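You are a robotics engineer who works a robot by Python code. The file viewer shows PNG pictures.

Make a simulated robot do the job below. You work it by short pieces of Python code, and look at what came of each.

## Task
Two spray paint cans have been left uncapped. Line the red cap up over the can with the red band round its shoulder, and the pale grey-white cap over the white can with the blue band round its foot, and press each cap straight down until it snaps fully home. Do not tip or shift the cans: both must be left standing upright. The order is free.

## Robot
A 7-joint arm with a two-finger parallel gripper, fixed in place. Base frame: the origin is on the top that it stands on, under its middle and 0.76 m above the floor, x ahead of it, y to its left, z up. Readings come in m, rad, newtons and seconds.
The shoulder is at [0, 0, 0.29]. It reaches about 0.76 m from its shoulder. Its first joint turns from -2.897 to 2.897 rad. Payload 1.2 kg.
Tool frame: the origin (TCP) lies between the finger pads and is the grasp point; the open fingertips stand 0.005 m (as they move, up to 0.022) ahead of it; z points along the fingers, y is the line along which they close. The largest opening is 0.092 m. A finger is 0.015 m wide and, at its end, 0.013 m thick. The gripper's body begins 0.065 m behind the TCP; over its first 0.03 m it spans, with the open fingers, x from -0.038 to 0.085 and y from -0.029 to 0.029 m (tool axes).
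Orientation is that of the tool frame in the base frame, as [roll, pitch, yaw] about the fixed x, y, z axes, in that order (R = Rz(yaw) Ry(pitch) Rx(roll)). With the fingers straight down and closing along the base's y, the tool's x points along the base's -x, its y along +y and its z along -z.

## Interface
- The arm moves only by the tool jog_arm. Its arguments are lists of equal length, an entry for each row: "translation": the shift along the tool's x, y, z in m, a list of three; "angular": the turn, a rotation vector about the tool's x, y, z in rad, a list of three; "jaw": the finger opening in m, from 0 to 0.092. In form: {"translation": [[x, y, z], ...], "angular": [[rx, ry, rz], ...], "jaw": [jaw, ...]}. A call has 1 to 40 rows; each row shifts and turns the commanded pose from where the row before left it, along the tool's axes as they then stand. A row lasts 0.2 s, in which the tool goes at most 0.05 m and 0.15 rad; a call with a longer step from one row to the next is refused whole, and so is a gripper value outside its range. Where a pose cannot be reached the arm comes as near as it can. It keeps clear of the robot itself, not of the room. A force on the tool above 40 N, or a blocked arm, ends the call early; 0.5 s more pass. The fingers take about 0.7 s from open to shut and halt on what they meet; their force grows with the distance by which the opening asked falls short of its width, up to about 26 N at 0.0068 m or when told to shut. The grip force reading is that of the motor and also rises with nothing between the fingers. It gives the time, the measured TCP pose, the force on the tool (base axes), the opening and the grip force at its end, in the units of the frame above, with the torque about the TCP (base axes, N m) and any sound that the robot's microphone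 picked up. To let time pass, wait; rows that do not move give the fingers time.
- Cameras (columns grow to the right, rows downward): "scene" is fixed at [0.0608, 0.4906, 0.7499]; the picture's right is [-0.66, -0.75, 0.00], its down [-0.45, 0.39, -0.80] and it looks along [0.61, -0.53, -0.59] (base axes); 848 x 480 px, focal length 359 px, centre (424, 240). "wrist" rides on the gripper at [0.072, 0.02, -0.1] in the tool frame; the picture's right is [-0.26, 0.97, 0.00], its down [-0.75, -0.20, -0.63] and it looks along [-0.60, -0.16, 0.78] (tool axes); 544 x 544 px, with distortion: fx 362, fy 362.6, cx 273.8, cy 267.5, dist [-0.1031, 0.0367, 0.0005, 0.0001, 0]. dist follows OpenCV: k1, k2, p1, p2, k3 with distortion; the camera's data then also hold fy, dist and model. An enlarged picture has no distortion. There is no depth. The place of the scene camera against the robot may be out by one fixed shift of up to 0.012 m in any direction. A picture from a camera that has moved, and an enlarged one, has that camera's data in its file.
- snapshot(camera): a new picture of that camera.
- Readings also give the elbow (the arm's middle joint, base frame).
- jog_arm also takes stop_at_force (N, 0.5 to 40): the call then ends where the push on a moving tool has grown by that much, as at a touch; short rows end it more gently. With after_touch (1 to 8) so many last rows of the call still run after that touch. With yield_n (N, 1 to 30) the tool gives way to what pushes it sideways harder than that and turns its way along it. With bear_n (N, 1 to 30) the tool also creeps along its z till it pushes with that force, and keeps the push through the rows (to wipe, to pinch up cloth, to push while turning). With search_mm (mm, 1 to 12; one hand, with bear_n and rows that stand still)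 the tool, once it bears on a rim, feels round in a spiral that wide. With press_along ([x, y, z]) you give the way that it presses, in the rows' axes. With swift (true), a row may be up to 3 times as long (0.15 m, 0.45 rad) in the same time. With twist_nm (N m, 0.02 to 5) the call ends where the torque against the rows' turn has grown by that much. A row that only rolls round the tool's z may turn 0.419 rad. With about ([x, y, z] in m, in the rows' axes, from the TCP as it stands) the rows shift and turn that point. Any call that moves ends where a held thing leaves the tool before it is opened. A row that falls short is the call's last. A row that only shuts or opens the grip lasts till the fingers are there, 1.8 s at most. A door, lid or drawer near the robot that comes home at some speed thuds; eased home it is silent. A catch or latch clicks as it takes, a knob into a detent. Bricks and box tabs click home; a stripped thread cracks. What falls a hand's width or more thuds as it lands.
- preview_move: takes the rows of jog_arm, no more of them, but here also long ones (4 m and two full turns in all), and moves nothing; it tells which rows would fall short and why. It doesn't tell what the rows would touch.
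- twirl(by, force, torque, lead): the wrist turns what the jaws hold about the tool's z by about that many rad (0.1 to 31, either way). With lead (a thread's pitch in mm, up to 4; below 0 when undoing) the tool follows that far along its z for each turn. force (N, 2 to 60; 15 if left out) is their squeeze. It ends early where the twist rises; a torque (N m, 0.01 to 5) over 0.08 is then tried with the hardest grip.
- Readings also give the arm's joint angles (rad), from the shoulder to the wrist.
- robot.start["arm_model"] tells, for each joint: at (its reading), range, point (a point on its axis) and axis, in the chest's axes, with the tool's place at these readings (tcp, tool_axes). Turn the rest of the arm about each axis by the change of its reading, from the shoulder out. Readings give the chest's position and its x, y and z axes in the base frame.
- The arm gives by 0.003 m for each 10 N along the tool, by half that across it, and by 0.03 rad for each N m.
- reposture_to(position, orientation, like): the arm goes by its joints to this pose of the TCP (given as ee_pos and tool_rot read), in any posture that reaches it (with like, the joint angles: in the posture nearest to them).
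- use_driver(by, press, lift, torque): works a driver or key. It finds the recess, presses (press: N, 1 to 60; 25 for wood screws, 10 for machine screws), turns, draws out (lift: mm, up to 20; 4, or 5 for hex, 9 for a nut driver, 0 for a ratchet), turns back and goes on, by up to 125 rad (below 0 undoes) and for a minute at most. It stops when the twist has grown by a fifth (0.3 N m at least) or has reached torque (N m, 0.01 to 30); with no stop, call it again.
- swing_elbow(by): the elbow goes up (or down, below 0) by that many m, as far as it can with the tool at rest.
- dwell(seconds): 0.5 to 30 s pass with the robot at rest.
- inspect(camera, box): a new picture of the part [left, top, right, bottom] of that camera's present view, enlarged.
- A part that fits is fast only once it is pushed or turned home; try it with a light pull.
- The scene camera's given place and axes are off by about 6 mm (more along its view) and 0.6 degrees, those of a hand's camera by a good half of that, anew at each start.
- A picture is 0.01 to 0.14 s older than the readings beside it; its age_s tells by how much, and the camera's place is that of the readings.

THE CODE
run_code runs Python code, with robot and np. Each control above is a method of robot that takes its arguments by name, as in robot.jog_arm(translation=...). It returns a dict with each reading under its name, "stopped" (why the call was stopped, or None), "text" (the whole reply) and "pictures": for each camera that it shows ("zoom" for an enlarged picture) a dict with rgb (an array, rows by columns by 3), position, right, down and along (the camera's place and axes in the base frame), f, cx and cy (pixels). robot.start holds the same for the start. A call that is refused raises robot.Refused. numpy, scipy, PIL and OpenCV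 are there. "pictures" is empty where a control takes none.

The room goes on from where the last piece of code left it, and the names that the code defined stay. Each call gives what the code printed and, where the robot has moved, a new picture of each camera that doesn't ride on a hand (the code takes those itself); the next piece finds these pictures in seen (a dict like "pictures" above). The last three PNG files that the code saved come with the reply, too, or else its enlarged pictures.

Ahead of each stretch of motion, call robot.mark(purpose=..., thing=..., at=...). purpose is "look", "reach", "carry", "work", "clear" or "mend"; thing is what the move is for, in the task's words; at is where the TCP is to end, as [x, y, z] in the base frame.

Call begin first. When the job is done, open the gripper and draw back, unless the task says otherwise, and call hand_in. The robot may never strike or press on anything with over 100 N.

Request:
begin()

```text
The code runs in /workdir/runs/start0.
t: 0.0
ee_pos: [0.3511, -0.1803, 0.3421]
tool_rot: [-3.14, -0.001, 3.141]
ft_force: [-0.4, -1.4, 0.8]
moment: [-0.03, 0.05, -0.01]
width: 0.0919
finger_force: 0.1
joint angles: [0.442, 0.332, -0.072, 1.412, -0.134, 1.396, -0.377]
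elbow: [0.1104, -0.0539, 0.5556]
chest position: [-0.0, 0.0003, 0.2907]
chest axes: [[1.0, 0.0, 0.0], [0.0, 1.0, 0.0], [0.0, 0.0, 1.0]]
at 0 s; pictures: scene
```

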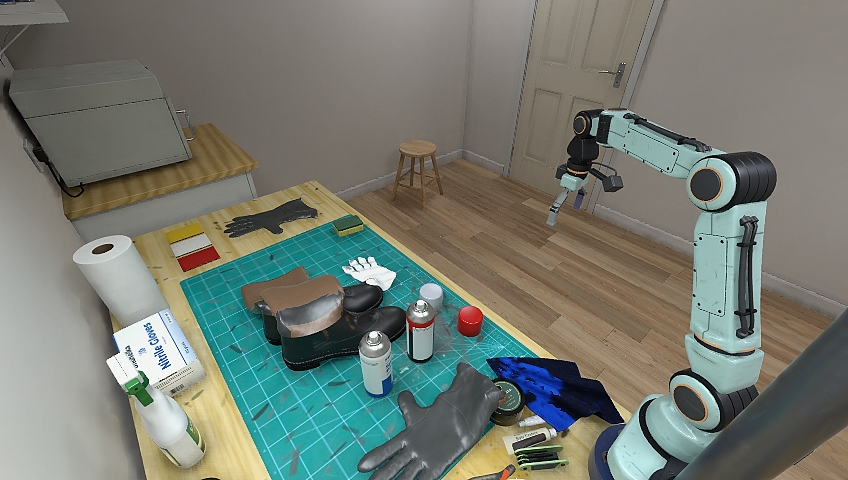

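```python
from PIL import Image
import json
print(robot.start.keys())
print({k:v for k,v in robot.start.items() if k not in('pictures',)})
p=robot.start['pictures']['scene']
print({k:v for k,v in p.items() if k!='rgb'})
z=robot.inspect(camera='scene',box=[340,260,510,410])
print(z['text'])
zp=z['pictures']['zoom']; print({k:v for k,v in zp.items() if k!='rgb'}, zp['rgb'].shape)
Image.fromarray(zp['rgb']).save('z0.png')
w=robot.snapshot(camera='wrist')
wp=w['pictures']['wrist']; print({k:v for k,v in wp.items() if k!='rgb'})
Image.fromarray(wp['rgb']).save('w0.png')
```

```text
dict_keys(['stopped', 'text', 't', 'ee_pos', 'tool_rot', 'ft_force', 'moment', 'width', 'finger_force', 'joint angles', 'elbow', 'chest position', 'chest axes', 'pictures', 'arm_model'])
{'stopped': None, 'text': 't: 0.0\nee_pos: [0.3511, -0.1803, 0.3421]\ntool_rot: [-3.14, -0.001, 3.141]\nft_force: [-0.4, -1.4, 0.8]\nmoment: [-0.03, 0.05, -0.01]\nwidth: 0.0919\nfinger_force: 0.1\njoint angles: [0.442, 0.332, -0.072, 1.412, -0.134, 1.396, -0.377]\nelbow: [0.1104, -0.0539, 0.5556]\nchest position: [-0.0, 0.0003, 0.2907]\nchest axes: [[1.0, 0.0, 0.0], [0.0, 1.0, 0.0], [0.0, 0.0, 1.0]]', 't': 0.0, 'ee_pos': [0.3511, -0.1803, 0.3421], 'tool_rot': [-3.14, -0.001, 3.141], 'ft_force': [-0.4, -1.4, 0.8], 'moment': [-0.03, 0.05, -0.01], 'width': 0.0919, 'finger_force': 0.1, 'joint angles': [0.442, 0.332, -0.072, 1.412, -0.134, 1.396, -0.377], 'elbow': [0.1104, -0.0539, 0.5556], 'chest position': [-0.0, 0.0003, 0.2907], 'chest axes': [[1.0, 0.0, 0.0], [0.0, 1.0, 0.0], [0.0, 0.0, 1.0]], 'arm_model': {'at': [0.44157, 0.33231, -0.07156, 1.41197, -0.13491, 1.39644, -0.37629], 'range': [[-2.86234, 2.86234], [-1.46608, 2.05949], [-2.56563, 2.56563], [0.03491, 2.56563], [-1.46608, 1.46608], [-2.00713, 2.00713], [-3.00197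, 3.00197]], 'point': [[0.0, 0.0, -0.1], [0.0, 0.0, 0.0], [0.0257, -0.0121, 0.0823], [0.1102, -0.0545, 0.2644], [0.3004, -0.1608, 0.2568], [0.3499, -0.1804, 0.2475], [0.3499, -0.1804, 0.1775]], 'axis': [[0.0, 0.0, -1.0], [0.4274, 0.9041, 0.0], [0.2949, -0.1394, 0.9453], [0.4873, 0.8729, -0.0233], [-0.1612, 0.0637, -0.9849], [0.3675, 0.93, 0.0], [0.0, 0.0, -1.0]], 'slides': [False, False, False, False, False, False, False], 'tcp': [0.3499, -0.1804, 0.0515], 'tool_axes': [[-1.0, 0.0001, 0.0], [0.0001, 1.0, 0.0], [0.0, 0.0, -1.0]]}}
{'position': array([0.0608, 0.4906, 0.7499]), 'right': array([-0.6559, -0.7548,  0.    ]), 'down': array([-0.4483,  0.3896, -0.8045]), 'along': array([ 0.6072, -0.5277, -0.5939]), 'f': 359.0, 'cx': 424.0, 'cy': 240.0, 'age_s': 0.089}
3.20 times; it has an f, cx and cy of its own
{'position': array([0.0608, 0.4906, 0.7499]), 'right': array([-0.6559, -0.7548,  0.    ]), 'down': array([-0.4483,  0.3896, -0.8045]), 'along': array([ 0.6072, -0.5277, -0.5939]), 'f': 1148.9, 'cx': 420.8, 'cy': -64.0, 'age_s': 0.089} (480, 848, 3)
{'position': array([ 0.2774, -0.1611,  0.4424]), 'right': array([ 2.626e-01,  9.650e-01, -3.000e-04]), 'down': array([ 0.7534, -0.2049,  0.6249]), 'along': array([ 0.6028, -0.1643, -0.7808]), 'f': 362.0, 'cx': 273.8, 'cy': 267.5, 'fy': 362.6, 'dist': array([-1.031e-01,  3.670e-02,  5.000e-04,  1.000e-04,  0.000e+00]), 'model': 'radial', 'age_s': 0.107}
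at 0 s; pictures: z0.png, w0.png
```

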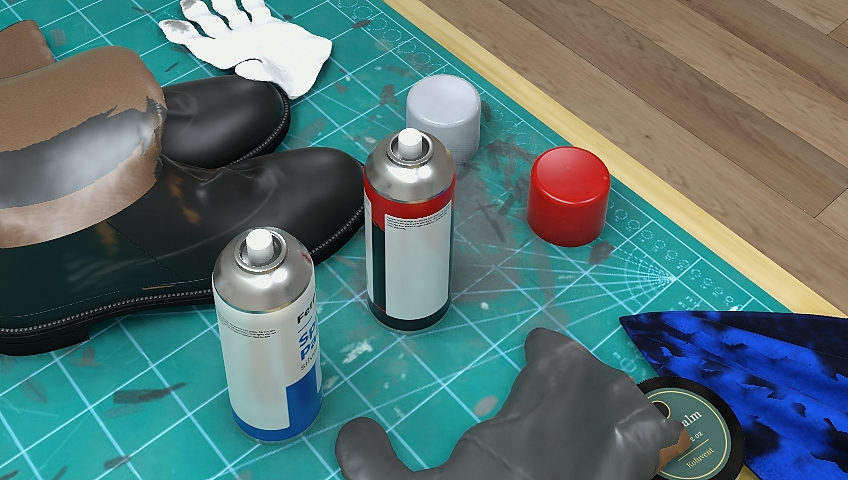

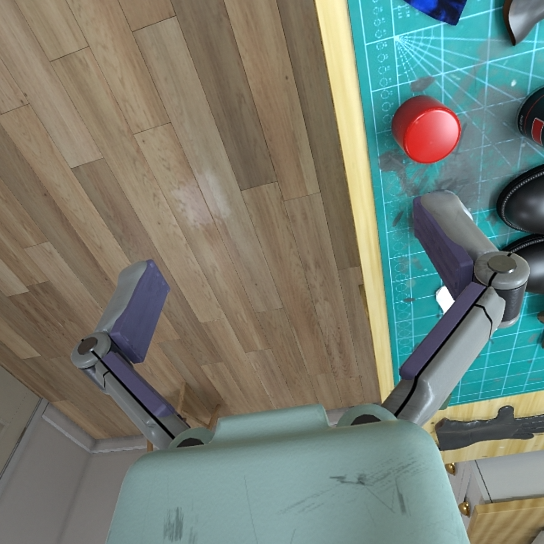

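```python
import cv2
from scipy.spatial.transform import Rotation as Rot
def ray(p,u,v):
    if 'dist' in p and p.get('dist') is not None:
        K=np.array([[p['f'],0,p['cx']],[0,p.get('fy',p['f']),p['cy']],[0,0,1]])
        x,y=cv2.undistortPointsIter(np.array([[[u,v]]],float),K,np.array(p['dist']),None,None,(3,100,1e-10))[0,0] if hasattr(cv2,'undistortPointsIter') else cv2.undistortPoints(np.array([[[u,v]]],float),K,np.array(p['dist']))[0,0]
    else:
        x=(u-p['cx'])/p['f'];y=(v-p['cy'])/p.get('fy',p['f'])
    d=np.array(p['along'])+x*np.array(p['right'])+y*np.array(p['down'])
    return np.array(p['position']),d/np.linalg.norm(d)
def onz(p,u,v,z):
    o,d=ray(p,u,v);return o+d*(z-o[2])/d[2]
def proj(p,P):
    P=np.atleast_2d(P)-np.array(p['position'])
    x=P@np.array(p['right']);y=P@np.array(p['down']);z=P@np.array(p['along'])
    x=x/z;y=y/z
    if p.get('dist') is not None:
        k1,k2,p1,p2,k3=p['dist'];r2=x*x+y*y;s=1+k1*r2+k2*r2*r2+k3*r2**3
        x,y=x*s+2*p1*x*y+p2*(r2+2*x*x),y*s+p1*(r2+2*y*y)+2*p2*x*y
    return np.stack([x*p['f']+p['cx'],y*p.get('fy',p['f'])+p['cy']],1)
def tri(rays):
    A=np.zeros((3,3));b=np.zeros(3)
    for o,d in rays:
        M=np.eye(3)-np.outer(d,d);A+=M;b+=M@o
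    X=np.linalg.solve(A,b)
    return X,[np.linalg.norm(np.cross(X-o,d)) for o,d in rays]
def zoom(cam,box,name):
    r=robot.inspect(camera=cam,box=box);q=r['pictures']['zoom'];Image.fromarray(q['rgb']).save(name);return q
w0=wp
zA=zoom('scene',[400,275,506,345],'zA.png')
zB=zoom('scene',[335,290,465,405],'zB.png')
zW=zoom('wrist',[380,60,544,224],'zW.png')
for q in (zA,zB,zW):print(q['rgb'].shape,q['f'],q['cx'],q['cy'])
```

```text
(480, 848, 3) 2462.0 225.1 -240.0
(480, 848, 3) 1498.6 524.2 -208.7
(544, 544, 3) 1079.3 -319.9 668.8
at 0 s; pictures: zA.png, zB.png, zW.png
```

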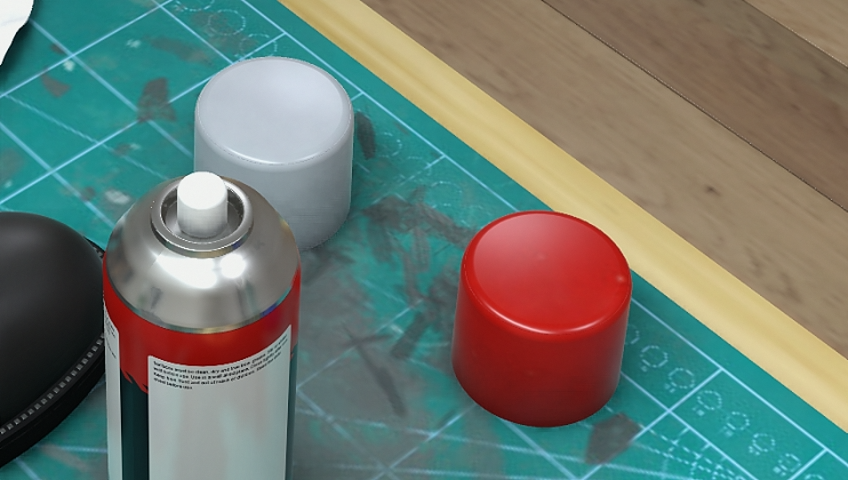

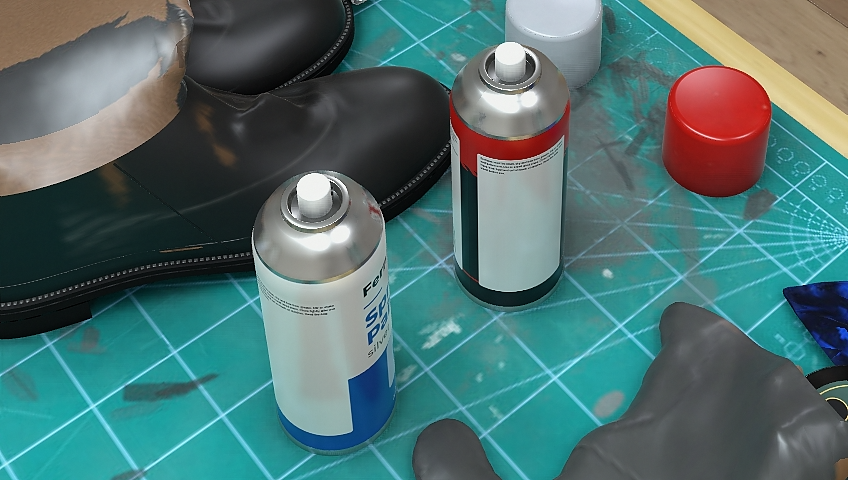

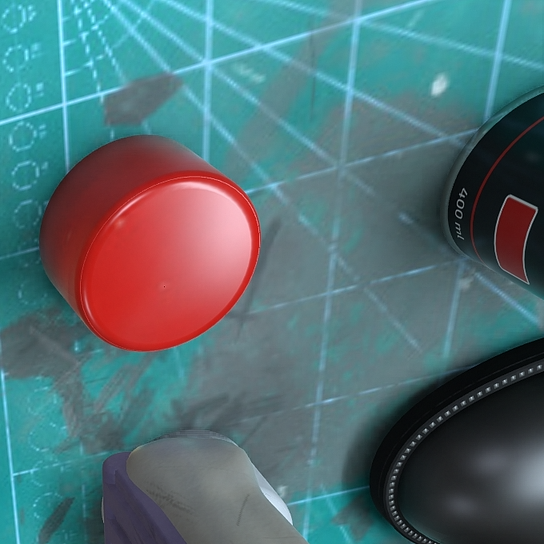

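```python
print('red dimple',tri([ray(zA,548,258),ray(zW,164,286)]))
print('white speck',tri([ray(zB,607,273),ray(zW,440,84)]))
print('speck on z0', onz(zB,607,273,0.002),onz(zW,440,84,0.002))
print('fan origin',onz(zp,676,280,0.002),onz(w0,395,36,0.002),tri([ray(zp,676,280),ray(w0,395,36)]))
def circ(c,r,z,n=90):
    a=np.linspace(0,2*np.pi,n);return np.stack([c[0]+r*np.cos(a),c[1]+r*np.sin(a),np.full(n,z)],1)
def fitcirc(P):
    P=np.array(P)[:,:2];A=np.c_[2*P,np.ones(len(P))];s=np.linalg.lstsq(A,(P**2).sum(1),rcond=None)[0]
    return s[:2],np.sqrt(s[2]+s[0]**2+s[1]**2)
print('red bottom',fitcirc([onz(zA,u,v,0.002) for u,v in [(453,365),(465,393),(495,417),(540,428),(585,418),(610,398),(620,375)]]))
print('red bottom w',fitcirc([onz(zW,u,v,0.002) for u,v in [(40,235),(50,195),(80,160),(120,139),(150,135),(180,143),(44,270)]]))
print('redcan bottom',fitcirc([onz(zB,u,v,0.002) for u,v in [(456,275),(465,293),(485,306),(510,311),(535,305),(555,290),(563,272)]]))
print('whitecan bottom',fitcirc([onz(zB,u,v,0.002) for u,v in [(279,418),(290,439),(310,452),(335,456),(365,449),(385,432),(395,408)]]))
```

```text
red dimple (array([ 0.46230473, -0.02339708,  0.03933905]), [np.float64(0.00243294326186672), np.float64(0.0024329432618665943)])
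white speck (array([ 0.43637254,  0.09435604, -0.01122114]), [np.float64(0.00500864763975059), np.float64(0.005008647639750681)])
speck on z0 [0.43528987 0.10092257 0.002     ] [0.42666655 0.08519721 0.002     ]
fan origin [ 0.35401731 -0.02787784  0.002     ] [ 0.34705764 -0.04648041  0.002     ] (array([ 0.35517897, -0.04038807, -0.01536137]), [np.float64(0.005469767402269954), np.float64(0.005469767402269975)])
red bottom (array([ 0.45399477, -0.00911714]), np.float64(0.032188862124174135))
red bottom w (array([ 0.44724681, -0.02705561]), np.float64(0.032434684925685936))
redcan bottom (array([0.47800947, 0.1397459 ]), np.float64(0.03221551596099339))
whitecan bottom (array([0.47204245, 0.26690679]), np.float64(0.03197701348286397))
at 0 s; pictures: none, as the robot has not moved
```

```python
def height_on_axis(p,u,v,c):
    o,d=ray(p,u,v);t=((np.array(c)-o[:2])@d[:2])/(d[:2]@d[:2]);X=o+t*d;return X
rc=[0.4540,-0.0091];rcan=[0.4780,0.1397];wcan=[0.4720,0.2669]
print('red cap top',height_on_axis(zA,548,268,rc))
print('red can nozzle top',height_on_axis(zB,510,52,rcan))
print('white can nozzle top',height_on_axis(zB,314,186,wcan))
for h in (0.11,0.12,0.13,0.14):
    print(h,fitcirc([onz(zA,u,v,h) for u,v in [(105,265),(120,298),(150,321),(200,333),(250,322),(285,297),(299,265)]]),
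     fitcirc([onz(zB,u,v,h) for u,v in [(253,238),(265,265),(290,281),(320,285),(350,277),(375,255),(384,225)]]))
for h in (0.045,0.05,0.055):
    print(h,'grey',fitcirc([onz(zA,u,v,h) for u,v in [(197,112),(215,78),(270,57),(325,72),(351,112),(330,150),(275,167),(220,151)]]),
    'red',fitcirc([onz(zA,u,v,h) for u,v in [(464,265),(485,228),(540,211),(600,230),(630,278),(605,320),(550,334),(490,313)]]))
zC=zoom('scene',[380,290,460,370],'zC.png')
zD=zoom('scene',[335,322,415,402],'zD.png')
zE=zoom('scene',[230,240,430,390],'zE.png')
```

```text
red cap top [ 0.45332226 -0.00963181  0.05409052]
red can nozzle top [0.47706535 0.13859473 0.17937015]
white can nozzle top [0.47108242 0.26522956 0.18100339]
0.11 (array([0.50331984, 0.11645311]), np.float64(0.03339567260575833)) (array([0.49735511, 0.2507945 ]), np.float64(0.033453323553956825))
0.12 (array([0.49640439, 0.12230007]), np.float64(0.032873783676140564)) (array([0.49053288, 0.25454204]), np.float64(0.0329305336875034))
0.13 (array([0.48948893, 0.12814703]), np.float64(0.03235189474653164)) (array([0.48371064, 0.25828959]), np.float64(0.032407743821059785))
0.14 (array([0.48257348, 0.13399398]), np.float64(0.031830005816928235)) (array([0.4768884 , 0.26203714]), np.float64(0.031884953954612105))
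0.045 grey (array([0.58831538, 0.00593196]), np.float64(0.031102583551215156)) red (array([ 0.4577605 , -0.01467395]), np.float64(0.03065206131239973))
0.05 grey (array([0.5845736, 0.0093698]), np.float64(0.03088196655907465)) red (array([ 0.45494478, -0.01108994]), np.float64(0.030434639966731576))
0.055 grey (array([0.58083183, 0.01280765]), np.float64(0.030661349566941283)) red (array([ 0.45212905, -0.00750592]), np.float64(0.030217218621060082))
at 0 s; pictures: zC.png, zD.png, zE.png
```

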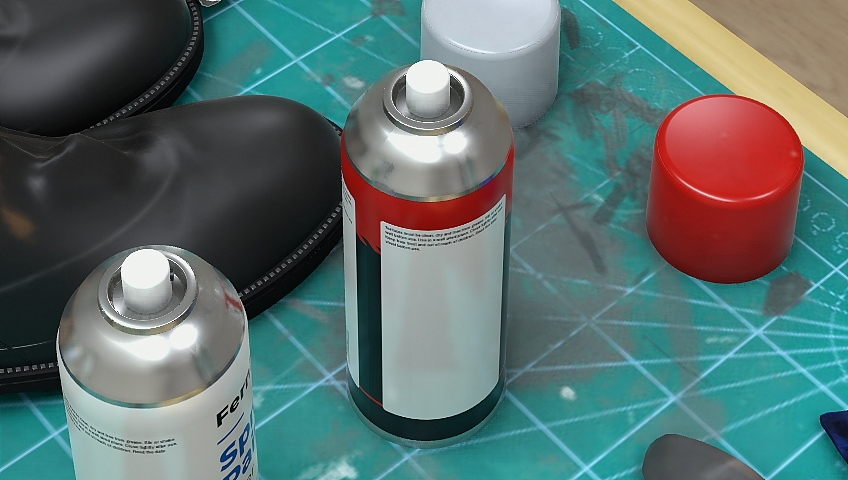

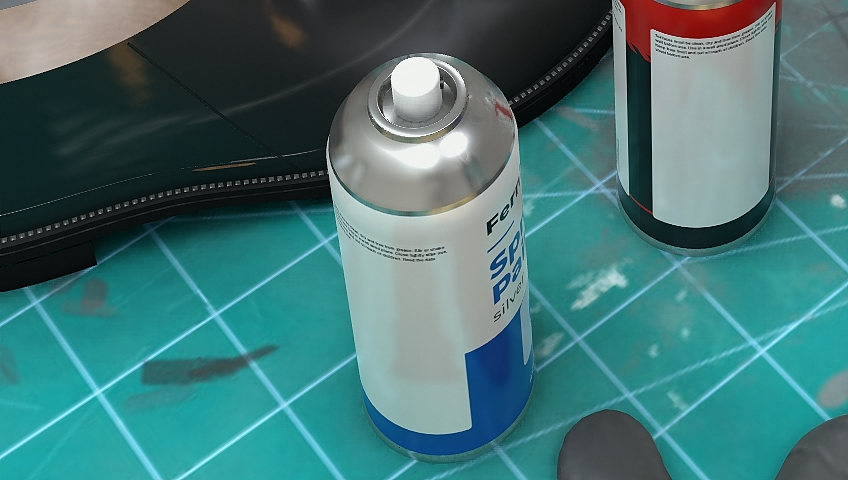

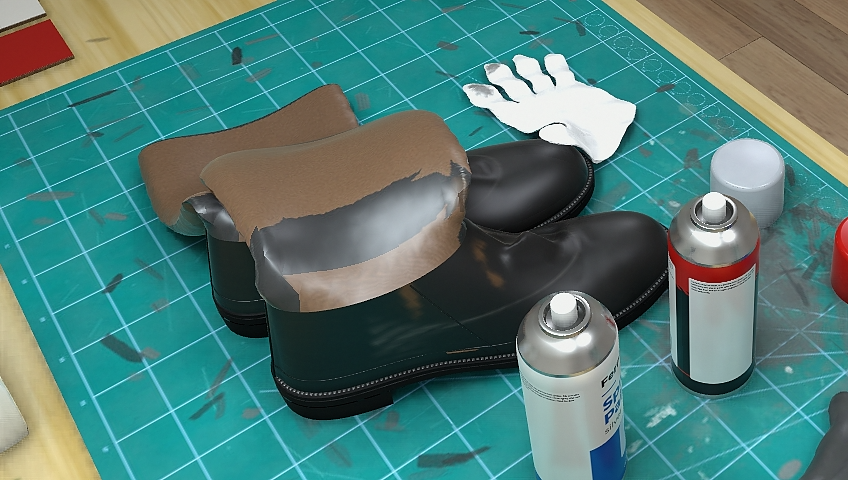

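```python
R0=np.array([[-1,0,0],[0,1,0],[0,0,-1.]])
def Ryaw(deg):return Rot.from_euler('z',deg,degrees=True).as_matrix()@R0
def Rof(r):return Rot.from_euler('xyz',r['tool_rot']).as_matrix()
def rows_from(p0,Ra,pts,Rs,jaws):
    T=[];A=[];p=np.array(p0,float);R=Ra
    for q,Rq in zip(pts,Rs):
        T.append((R.T@(q-p)).tolist());A.append(Rot.from_matrix(R.T@Rq).as_rotvec().tolist());p=q;R=Rq
    return dict(translation=T,angular=A,jaw=[float(j) for j in jaws])
def bez(ctrl,s):
    c=[np.array(x,float) for x in ctrl]
    while len(c)>1:c=[(1-s)*a+s*b for a,b in zip(c[:-1],c[1:])]
    return c[0]
def plan(p0,Ra,ctrl,Rb,jaw,n,ease=0.7):
    ss=np.linspace(0,1,400);C=np.array([bez([p0]+list(ctrl),s) for s in ss]);L=np.r_[0,np.cumsum(np.linalg.norm(np.diff(C,axis=0),axis=1))]
    t=np.arange(1,n+1)/n;e=(1-ease)*t+ease*(3*t*t-2*t**3)
    pts=[np.array([np.interp(x*L[-1],L,C[:,k]) for k in range(3)]) for x in e]
    rv=Rot.from_matrix(Ra.T@Rb).as_rotvec()
    Rs=[Ra@Rot.from_rotvec(rv*x).as_matrix() for x in e]
    return rows_from(p0,Ra,pts,Rs,[jaw]*n),np.array(pts)
Rs0=Rof(robot.start);ps0=np.array(robot.start['ee_pos'])
camR=Rs0.T@np.stack([w0['right'],w0['down'],w0['along']],1);camt=Rs0.T@(w0['position']-ps0)
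print(camR,camt)
print(w['text'])
def wcam(p,R):
    M=R@camR
    return dict(position=np.array(p)+R@np.array([0.072,0.02,-0.1]),right=M[:,0],down=M[:,1],along=M[:,2],f=362.,fy=362.6,cx=273.8,cy=267.5,dist=w0['dist'])
things=np.array([[0.447,-0.027,0.05],[0.577,-0.008,0.05],[0.471,0.122,0.18],[0.471,0.122,0.0],[0.465,0.249,0.18],[0.465,0.249,0.0]])
for p,yw in [((0.41,-0.08,0.27),15),((0.41,-0.08,0.27),30),((0.43,-0.05,0.21),25),((0.447,-0.027,0.15),25),((0.447,-0.027,0.1),25)]:
    print(p,yw,proj(wcam(p,Ryaw(yw)),things).round().tolist())
print('boot toes',onz(zE,668,240,0.03),onz(zE,594,175,0.02),'shaft',onz(zE,465,200,0.15),onz(zE,300,310,0.15))
```

```text
[[-0.26202821 -0.75289603 -0.60367777]
 [ 0.9651543  -0.20544965 -0.16269993]
 [-0.00149919 -0.62532679  0.78045683]] [ 0.07381163  0.01899667 -0.10025662]
taken
(0.41, -0.08, 0.27) 15 [[332.0, 141.0], [338.0, 257.0], [569.0, 248.0], [462.0, 149.0], [764.0, 240.0], [575.0, 147.0]]
(0.41, -0.08, 0.27) 30 [[318.0, 154.0], [297.0, 266.0], [509.0, 301.0], [430.0, 191.0], [637.0, 323.0], [522.0, 213.0]]
(0.43, -0.05, 0.21) 25 [[300.0, 147.0], [290.0, 283.0], [562.0, 323.0], [445.0, 181.0], [762.0, 342.0], [561.0, 199.0]]
(0.447, -0.027, 0.15) 25 [[273.0, 150.0], [269.0, 313.0], [635.0, 402.0], [457.0, 190.0], [1049.0, 456.0], [595.0, 210.0]]
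(0.447, -0.027, 0.1) 25 [[272.0, 189.0], [268.0, 366.0], [849.0, 608.0], [486.0, 225.0], [2496.0, 1065.0], [644.0, 245.0]]
boot toes [0.57664347 0.10417669 0.03      ] [0.68591474 0.1009921  0.02      ] shaft [0.61454472 0.25422219 0.15      ] [0.5998803  0.38445384 0.15      ]
at 0 s; pictures: none, as the robot has not moved
```

```python
views=[dict(name='w0',pic=w0,p=ps0,R=Rs0)]
cmd=dict(p=ps0.copy(),R=Ryaw(0))
def go(ctrl,Rb,jaw,n,ease=0.7,**kw):
    rows,pts=plan(cmd['p'],cmd['R'],ctrl,Rb,jaw,n,ease)
    r=robot.jog_arm(**rows,**kw)
    cmd['p']=pts[-1].copy();cmd['R']=Rb
    print(r['text']);print('stopped',r['stopped'],'cmd',cmd['p'].round(4),'pics',list(r['pictures']))
    return r
def look(name,r):
    s=robot.snapshot(camera='wrist');q=s['pictures']['wrist']
    v=dict(name=name,pic=q,p=np.array(r['ee_pos']),R=Rof(r),r=r);views.append(v)
    Image.fromarray(q['rgb']).resize((1088,1088),Image.LANCZOS).save(name+'.png')
    print(name,'camt',(v['R'].T@(q['position']-v['p'])).round(4))
    return v
RY=Ryaw(25)
rows,pts=plan(cmd['p'],cmd['R'],[(0.395,-0.105,0.32),(0.42,-0.065,0.26)],RY,0.092,8)
print(robot.preview_move(**rows)['text'])
robot.mark(purpose='reach',thing='red cap',at=[0.447,-0.027,0.036])
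r=go([(0.395,-0.105,0.32),(0.42,-0.065,0.26)],RY,0.092,8)
v1=look('w1',r)
```

```text
every row is in reach
t: 2.1
ee_pos: [0.4185, -0.0643, 0.2591]
tool_rot: [-3.141, -0.002, -2.707]
ft_force: [-0.9, 0.1, 0.2]
moment: [-0.01, 0.0, 0.0]
width: 0.0919
finger_force: 0.1
joint angles: [0.101, 0.49, -0.091, 1.475, -0.108, 1.178, -0.52]
elbow: [0.1655, -0.0189, 0.5326]
joints allow a turn about the tool's z of: [4.363, -3.316]
chest position: [-0.0, 0.0003, 0.2907]
chest axes: [[1.0, 0.0, 0.0], [0.0, 1.0, 0.0], [0.0, 0.0, 1.0]]
stopped None cmd [ 0.42  -0.065  0.26 ] pics []
w1 camt [ 0.073   0.0183 -0.1013]
at 2 s; pictures: scene, w1.png
```

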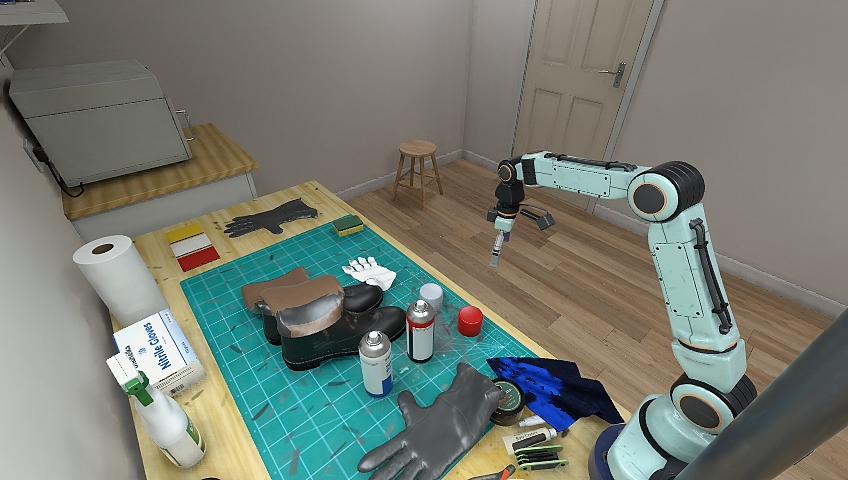

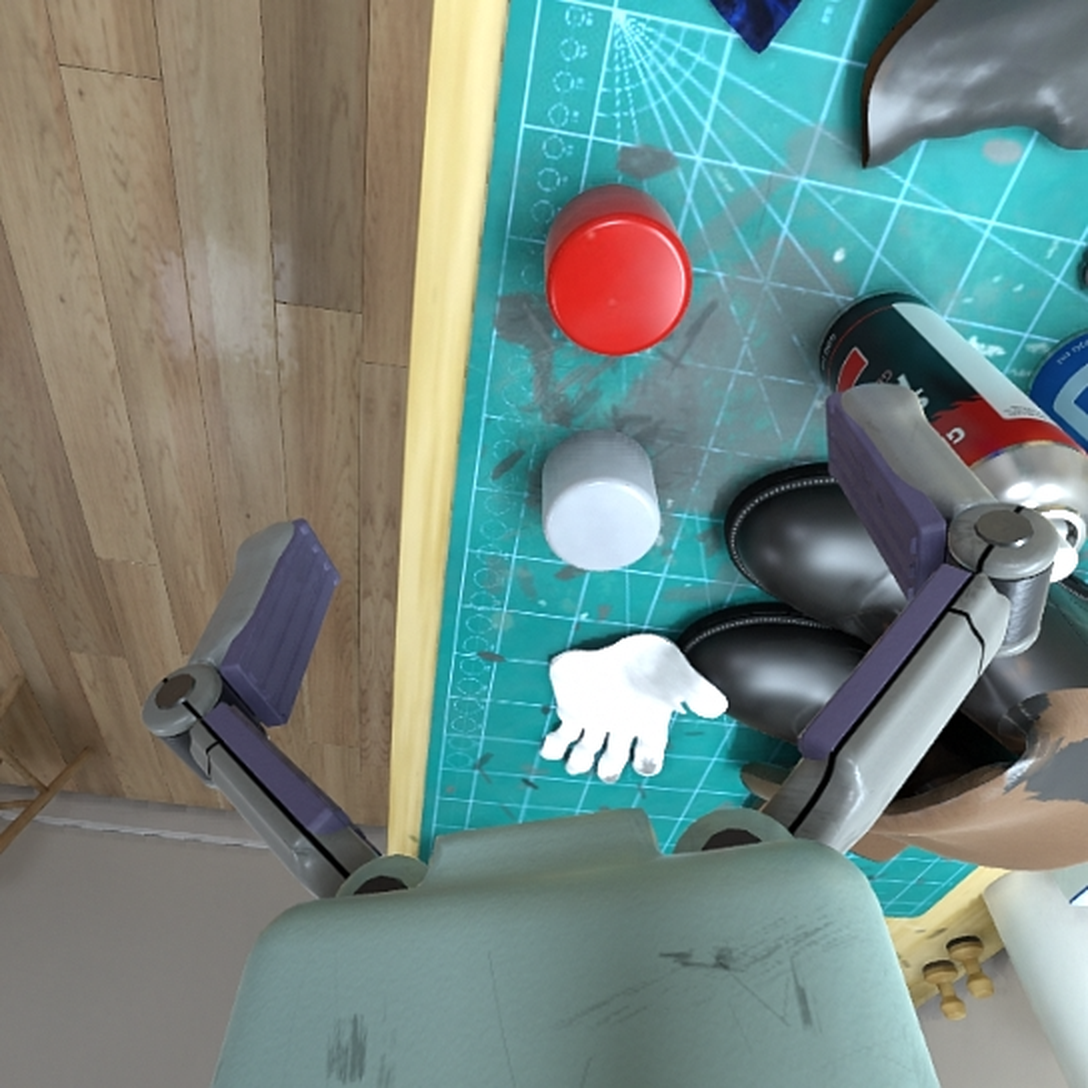

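```python
for v in views:
    q=v['pic'];print(v['name'],'tcp from cam',(q['position']-v['R']@np.array([0.072,0.02,-0.1])).round(4),v['p'])
    print((v['R'].T@np.stack([q['right'],q['down'],q['along']],1)).round(4))
z1r=zoom('wrist',[255,80,365,190],'z1r.png')
z1g=zoom('wrist',[250,200,350,300],'z1g.png')
z1c=zoom('wrist',[390,135,544,300],'z1c.png')
print(z1r['position'],z1g['position'],v1['pic']['position'])
print('speck',onz(v1['pic'],838/2-.25,256/2-.25,0.002),onz(zW,440,84,0.002),tri([ray(v1['pic'],838/2-.25,256/2-.25),ray(zW,440,84)]))
```

```text
w0 tcp from cam [ 0.3493 -0.1813  0.3424] [ 0.3511 -0.1803  0.3421]
[[-0.262  -0.7529 -0.6037]
 [ 0.9652 -0.2054 -0.1627]
 [-0.0015 -0.6253  0.7805]]
w1 tcp from cam [ 0.4183 -0.0663  0.2604] [ 0.4185 -0.0643  0.2591]
[[-2.597e-01 -7.552e-01 -6.018e-01]
 [ 9.657e-01 -2.031e-01 -1.619e-01]
 [ 1.000e-04 -6.233e-01  7.820e-01]]
[ 0.3447 -0.0783  0.3605] [ 0.3447 -0.0783  0.3605] [ 0.3447 -0.0783  0.3605]
speck [0.42657054 0.08124763 0.002     ] [0.42666655 0.08519721 0.002     ] (array([0.42180509, 0.07470891, 0.01893243]), [np.float64(0.001325087041225087), np.float64(0.001325087041225158)])
at 2 s; pictures: z1r.png, z1g.png, z1c.png
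```

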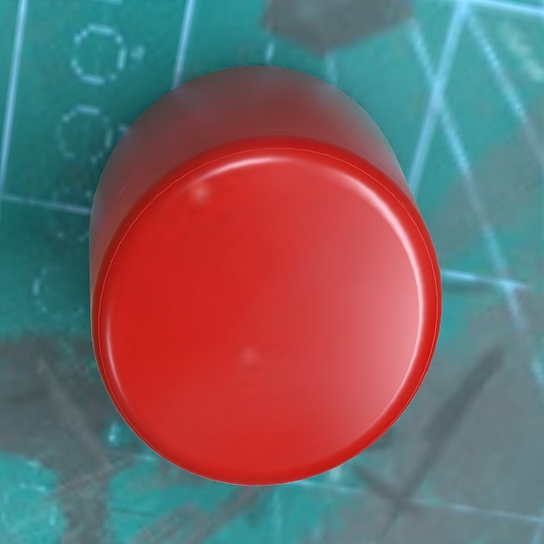

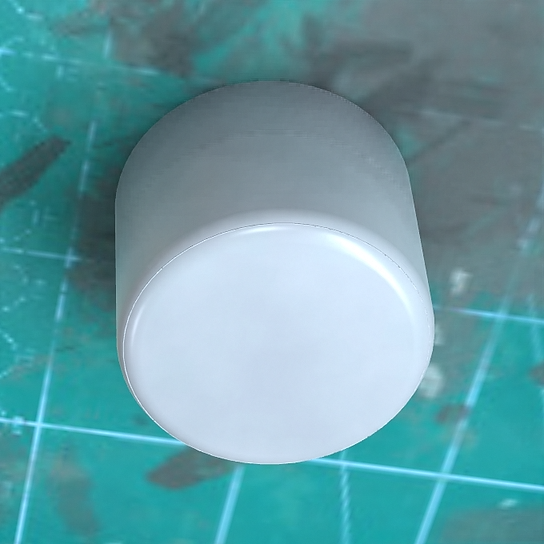

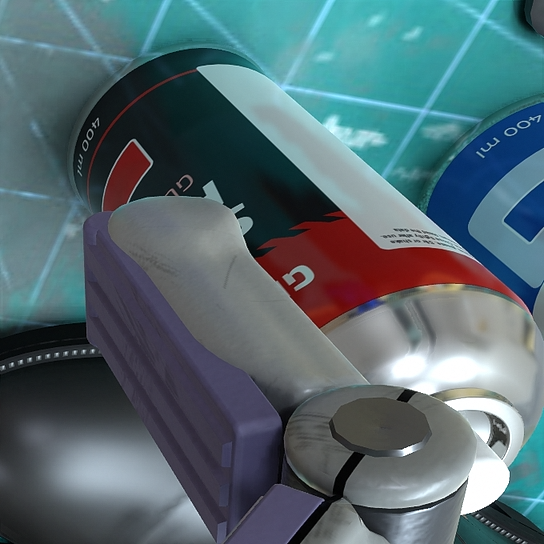

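```python
print('red bottom',fitcirc([onz(z1r,u,v,0.002) for u,v in [(91,222),(107,162),(150,108),(200,77),(260,66),(320,79),(370,116),(398,160)]]))
print('grey bottom',fitcirc([onz(z1g,u,v,0.002) for u,v in [(116,195),(133,150),(170,113),(220,88),(272,81),(330,92),(375,120),(402,160)]]))
for h in (0.045,0.05,0.055):
    print(h,'red',fitcirc([onz(z1r,u,v,h) for u,v in [(99,320),(122,234),(180,174),(280,148),(360,175),(415,237),(434,300)]]),
     'grey',fitcirc([onz(z1g,u,v,h) for u,v in [(124,340),(150,283),(200,243),(285,223),(360,240),(410,278)]]))
```

```text
red bottom (array([ 0.44715189, -0.02908094]), np.float64(0.03265818803132557))
grey bottom (array([ 0.57652044, -0.00861692]), np.float64(0.03239919648230354))
0.045 red (array([ 0.4493857 , -0.02879851]), np.float64(0.030978258141985154)) grey (array([ 0.58209653, -0.00660779]), np.float64(0.03144645273412497))
0.05 red (array([ 0.44772666, -0.02958301]), np.float64(0.030487319027213387)) grey (array([ 0.57833431, -0.00774395]), np.float64(0.03094809373674841))
0.055 red (array([ 0.44606762, -0.0303675 ]), np.float64(0.029996379912442046)) grey (array([ 0.57457208, -0.00888012]), np.float64(0.030449734739382155))
at 2 s; pictures: none, as the robot has not moved
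```

```python
cmd['p']=cmd['p']+np.array([-0.0011,0.0,0.0])  # the start reading was about 1 mm high in x
r=go([(0.447,-0.029,0.21),(0.447,-0.029,0.105)],RY,0.092,8)
v2=look('w2',r)
q=v2['pic'];print('tcp from cam',(q['position']-v2['R']@np.array([0.072,0.02,-0.1])).round(4))
z2r=zoom('wrist',[170,70,380,280],'z2r.png')
z2g=zoom('wrist',[200,280,340,420],'z2g.png')
```

```text
t: 4.2
ee_pos: [0.4476, -0.0294, 0.106]
tool_rot: [-3.14, -0.002, -2.707]
ft_force: [-0.1, 0.9, 0.2]
moment: [0.01, -0.01, -0.01]
width: 0.0919
finger_force: 0.0
joint angles: [0.031, 0.824, -0.059, 1.508, -0.061, 0.812, -0.464]
elbow: [0.2313, -0.0075, 0.4677]
joints allow a turn about the tool's z of: [4.189, -3.142]
chest position: [-0.0, 0.0003, 0.2907]
chest axes: [[1.0, 0.0, 0.0], [0.0, 1.0, 0.0], [0.0, 0.0, 1.0]]
stopped None cmd [ 0.447 -0.029  0.105] pics []
w2 camt [ 0.0731  0.0189 -0.0991]
tcp from cam [ 0.4471 -0.0309  0.1051]
at 4 s; pictures: scene, w2.png, z2r.png, z2g.png
```

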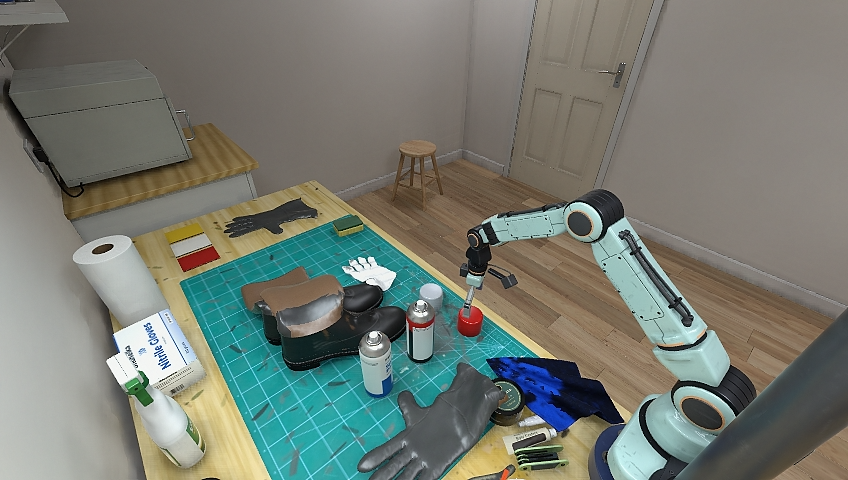

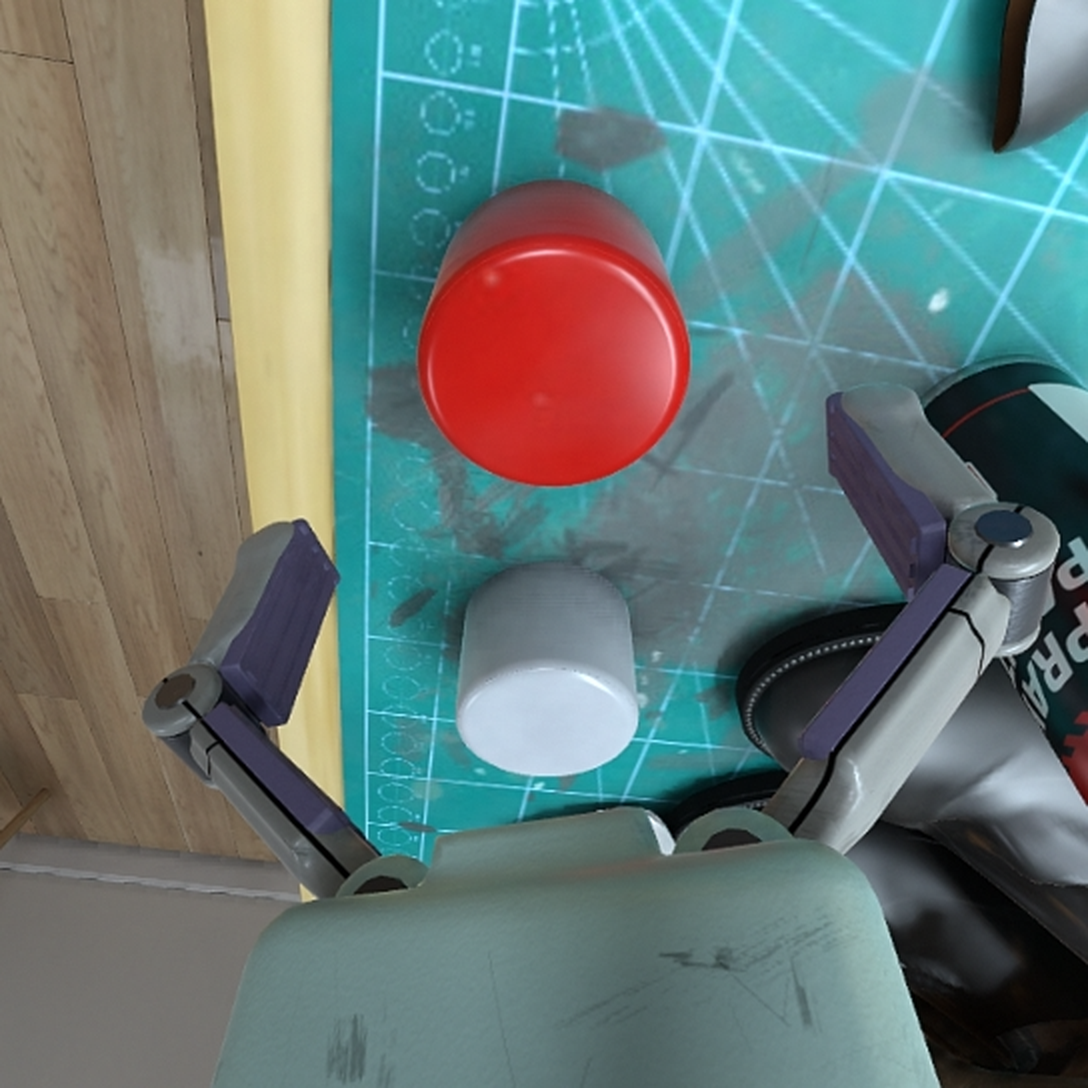

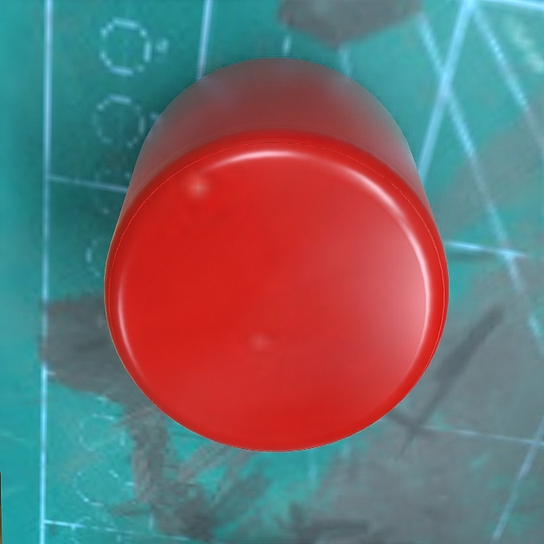

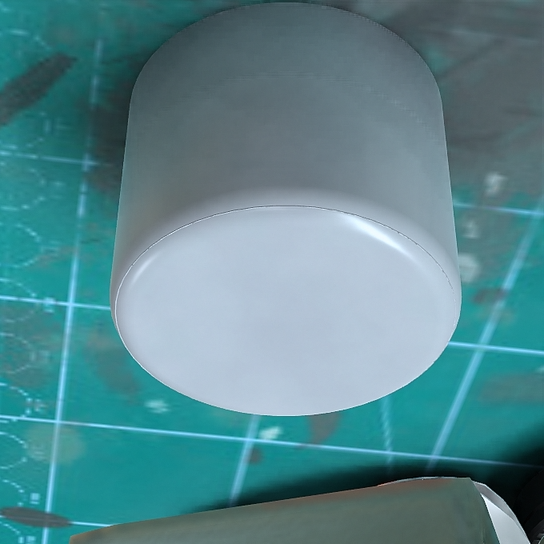

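```python
print('red bottom',fitcirc([onz(z2r,u,v,0.002) for u,v in [(140,150),(165,108),(210,74),(277,58),(340,69),(385,101),(413,145)]]))
for h in (0.048,0.05,0.052):
    print(h,'red',fitcirc([onz(z2r,u,v,h) for u,v in [(111,285),(130,223),(190,164),(275,142),(360,163),(415,211),(442,280)]]),
     'grey',fitcirc([onz(z2g,u,v,h) for u,v in [(116,310),(140,257),(200,220),(290,206),(380,222),(432,257),(455,295)]]))
zfl=zoom('wrist',[70,245,200,375],'zfl.png')
zfr=zoom('wrist',[400,180,530,310],'zfr.png')
def ortho(p,x0=0.28,x1=0.72,y0=-0.12,y1=0.32,z=0.002,res=0.0005):
    xs=np.arange(x0,x1,res);ys=np.arange(y0,y1,res);X,Y=np.meshgrid(xs,ys,indexing='ij')
    P=np.stack([X.ravel(),Y.ravel(),np.full(X.size,z)],1)
    uv=proj(p,P).reshape(X.shape+(2,)).astype(np.float32)
    return cv2.remap(p['rgb'],uv[...,0],uv[...,1],cv2.INTER_CUBIC)
O=[ortho(v['pic']) for v in views]+[ortho(zp)]
Image.fromarray(np.vstack([np.hstack(O[:2]),np.hstack(O[2:])])).save('ortho.png')
```

```text
red bottom (array([ 0.44843399, -0.02826197]), np.float64(0.033664701488737146))
0.048 red (array([ 0.44947171, -0.0285798 ]), np.float64(0.03125957317994308)) grey (array([ 0.58281991, -0.00690105]), np.float64(0.03152962728726838))
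0.05 red (array([ 0.44850515, -0.02876072]), np.float64(0.030861868686560778)) grey (array([ 0.58015681, -0.00735778]), np.float64(0.031128486990993395))
0.052 red (array([ 0.44753859, -0.02894164]), np.float64(0.030464164193182153)) grey (array([ 0.5774937 , -0.00781451]), np.float64(0.03072734669471475))
at 4 s; pictures: zfl.png, zfr.png, ortho.png
```

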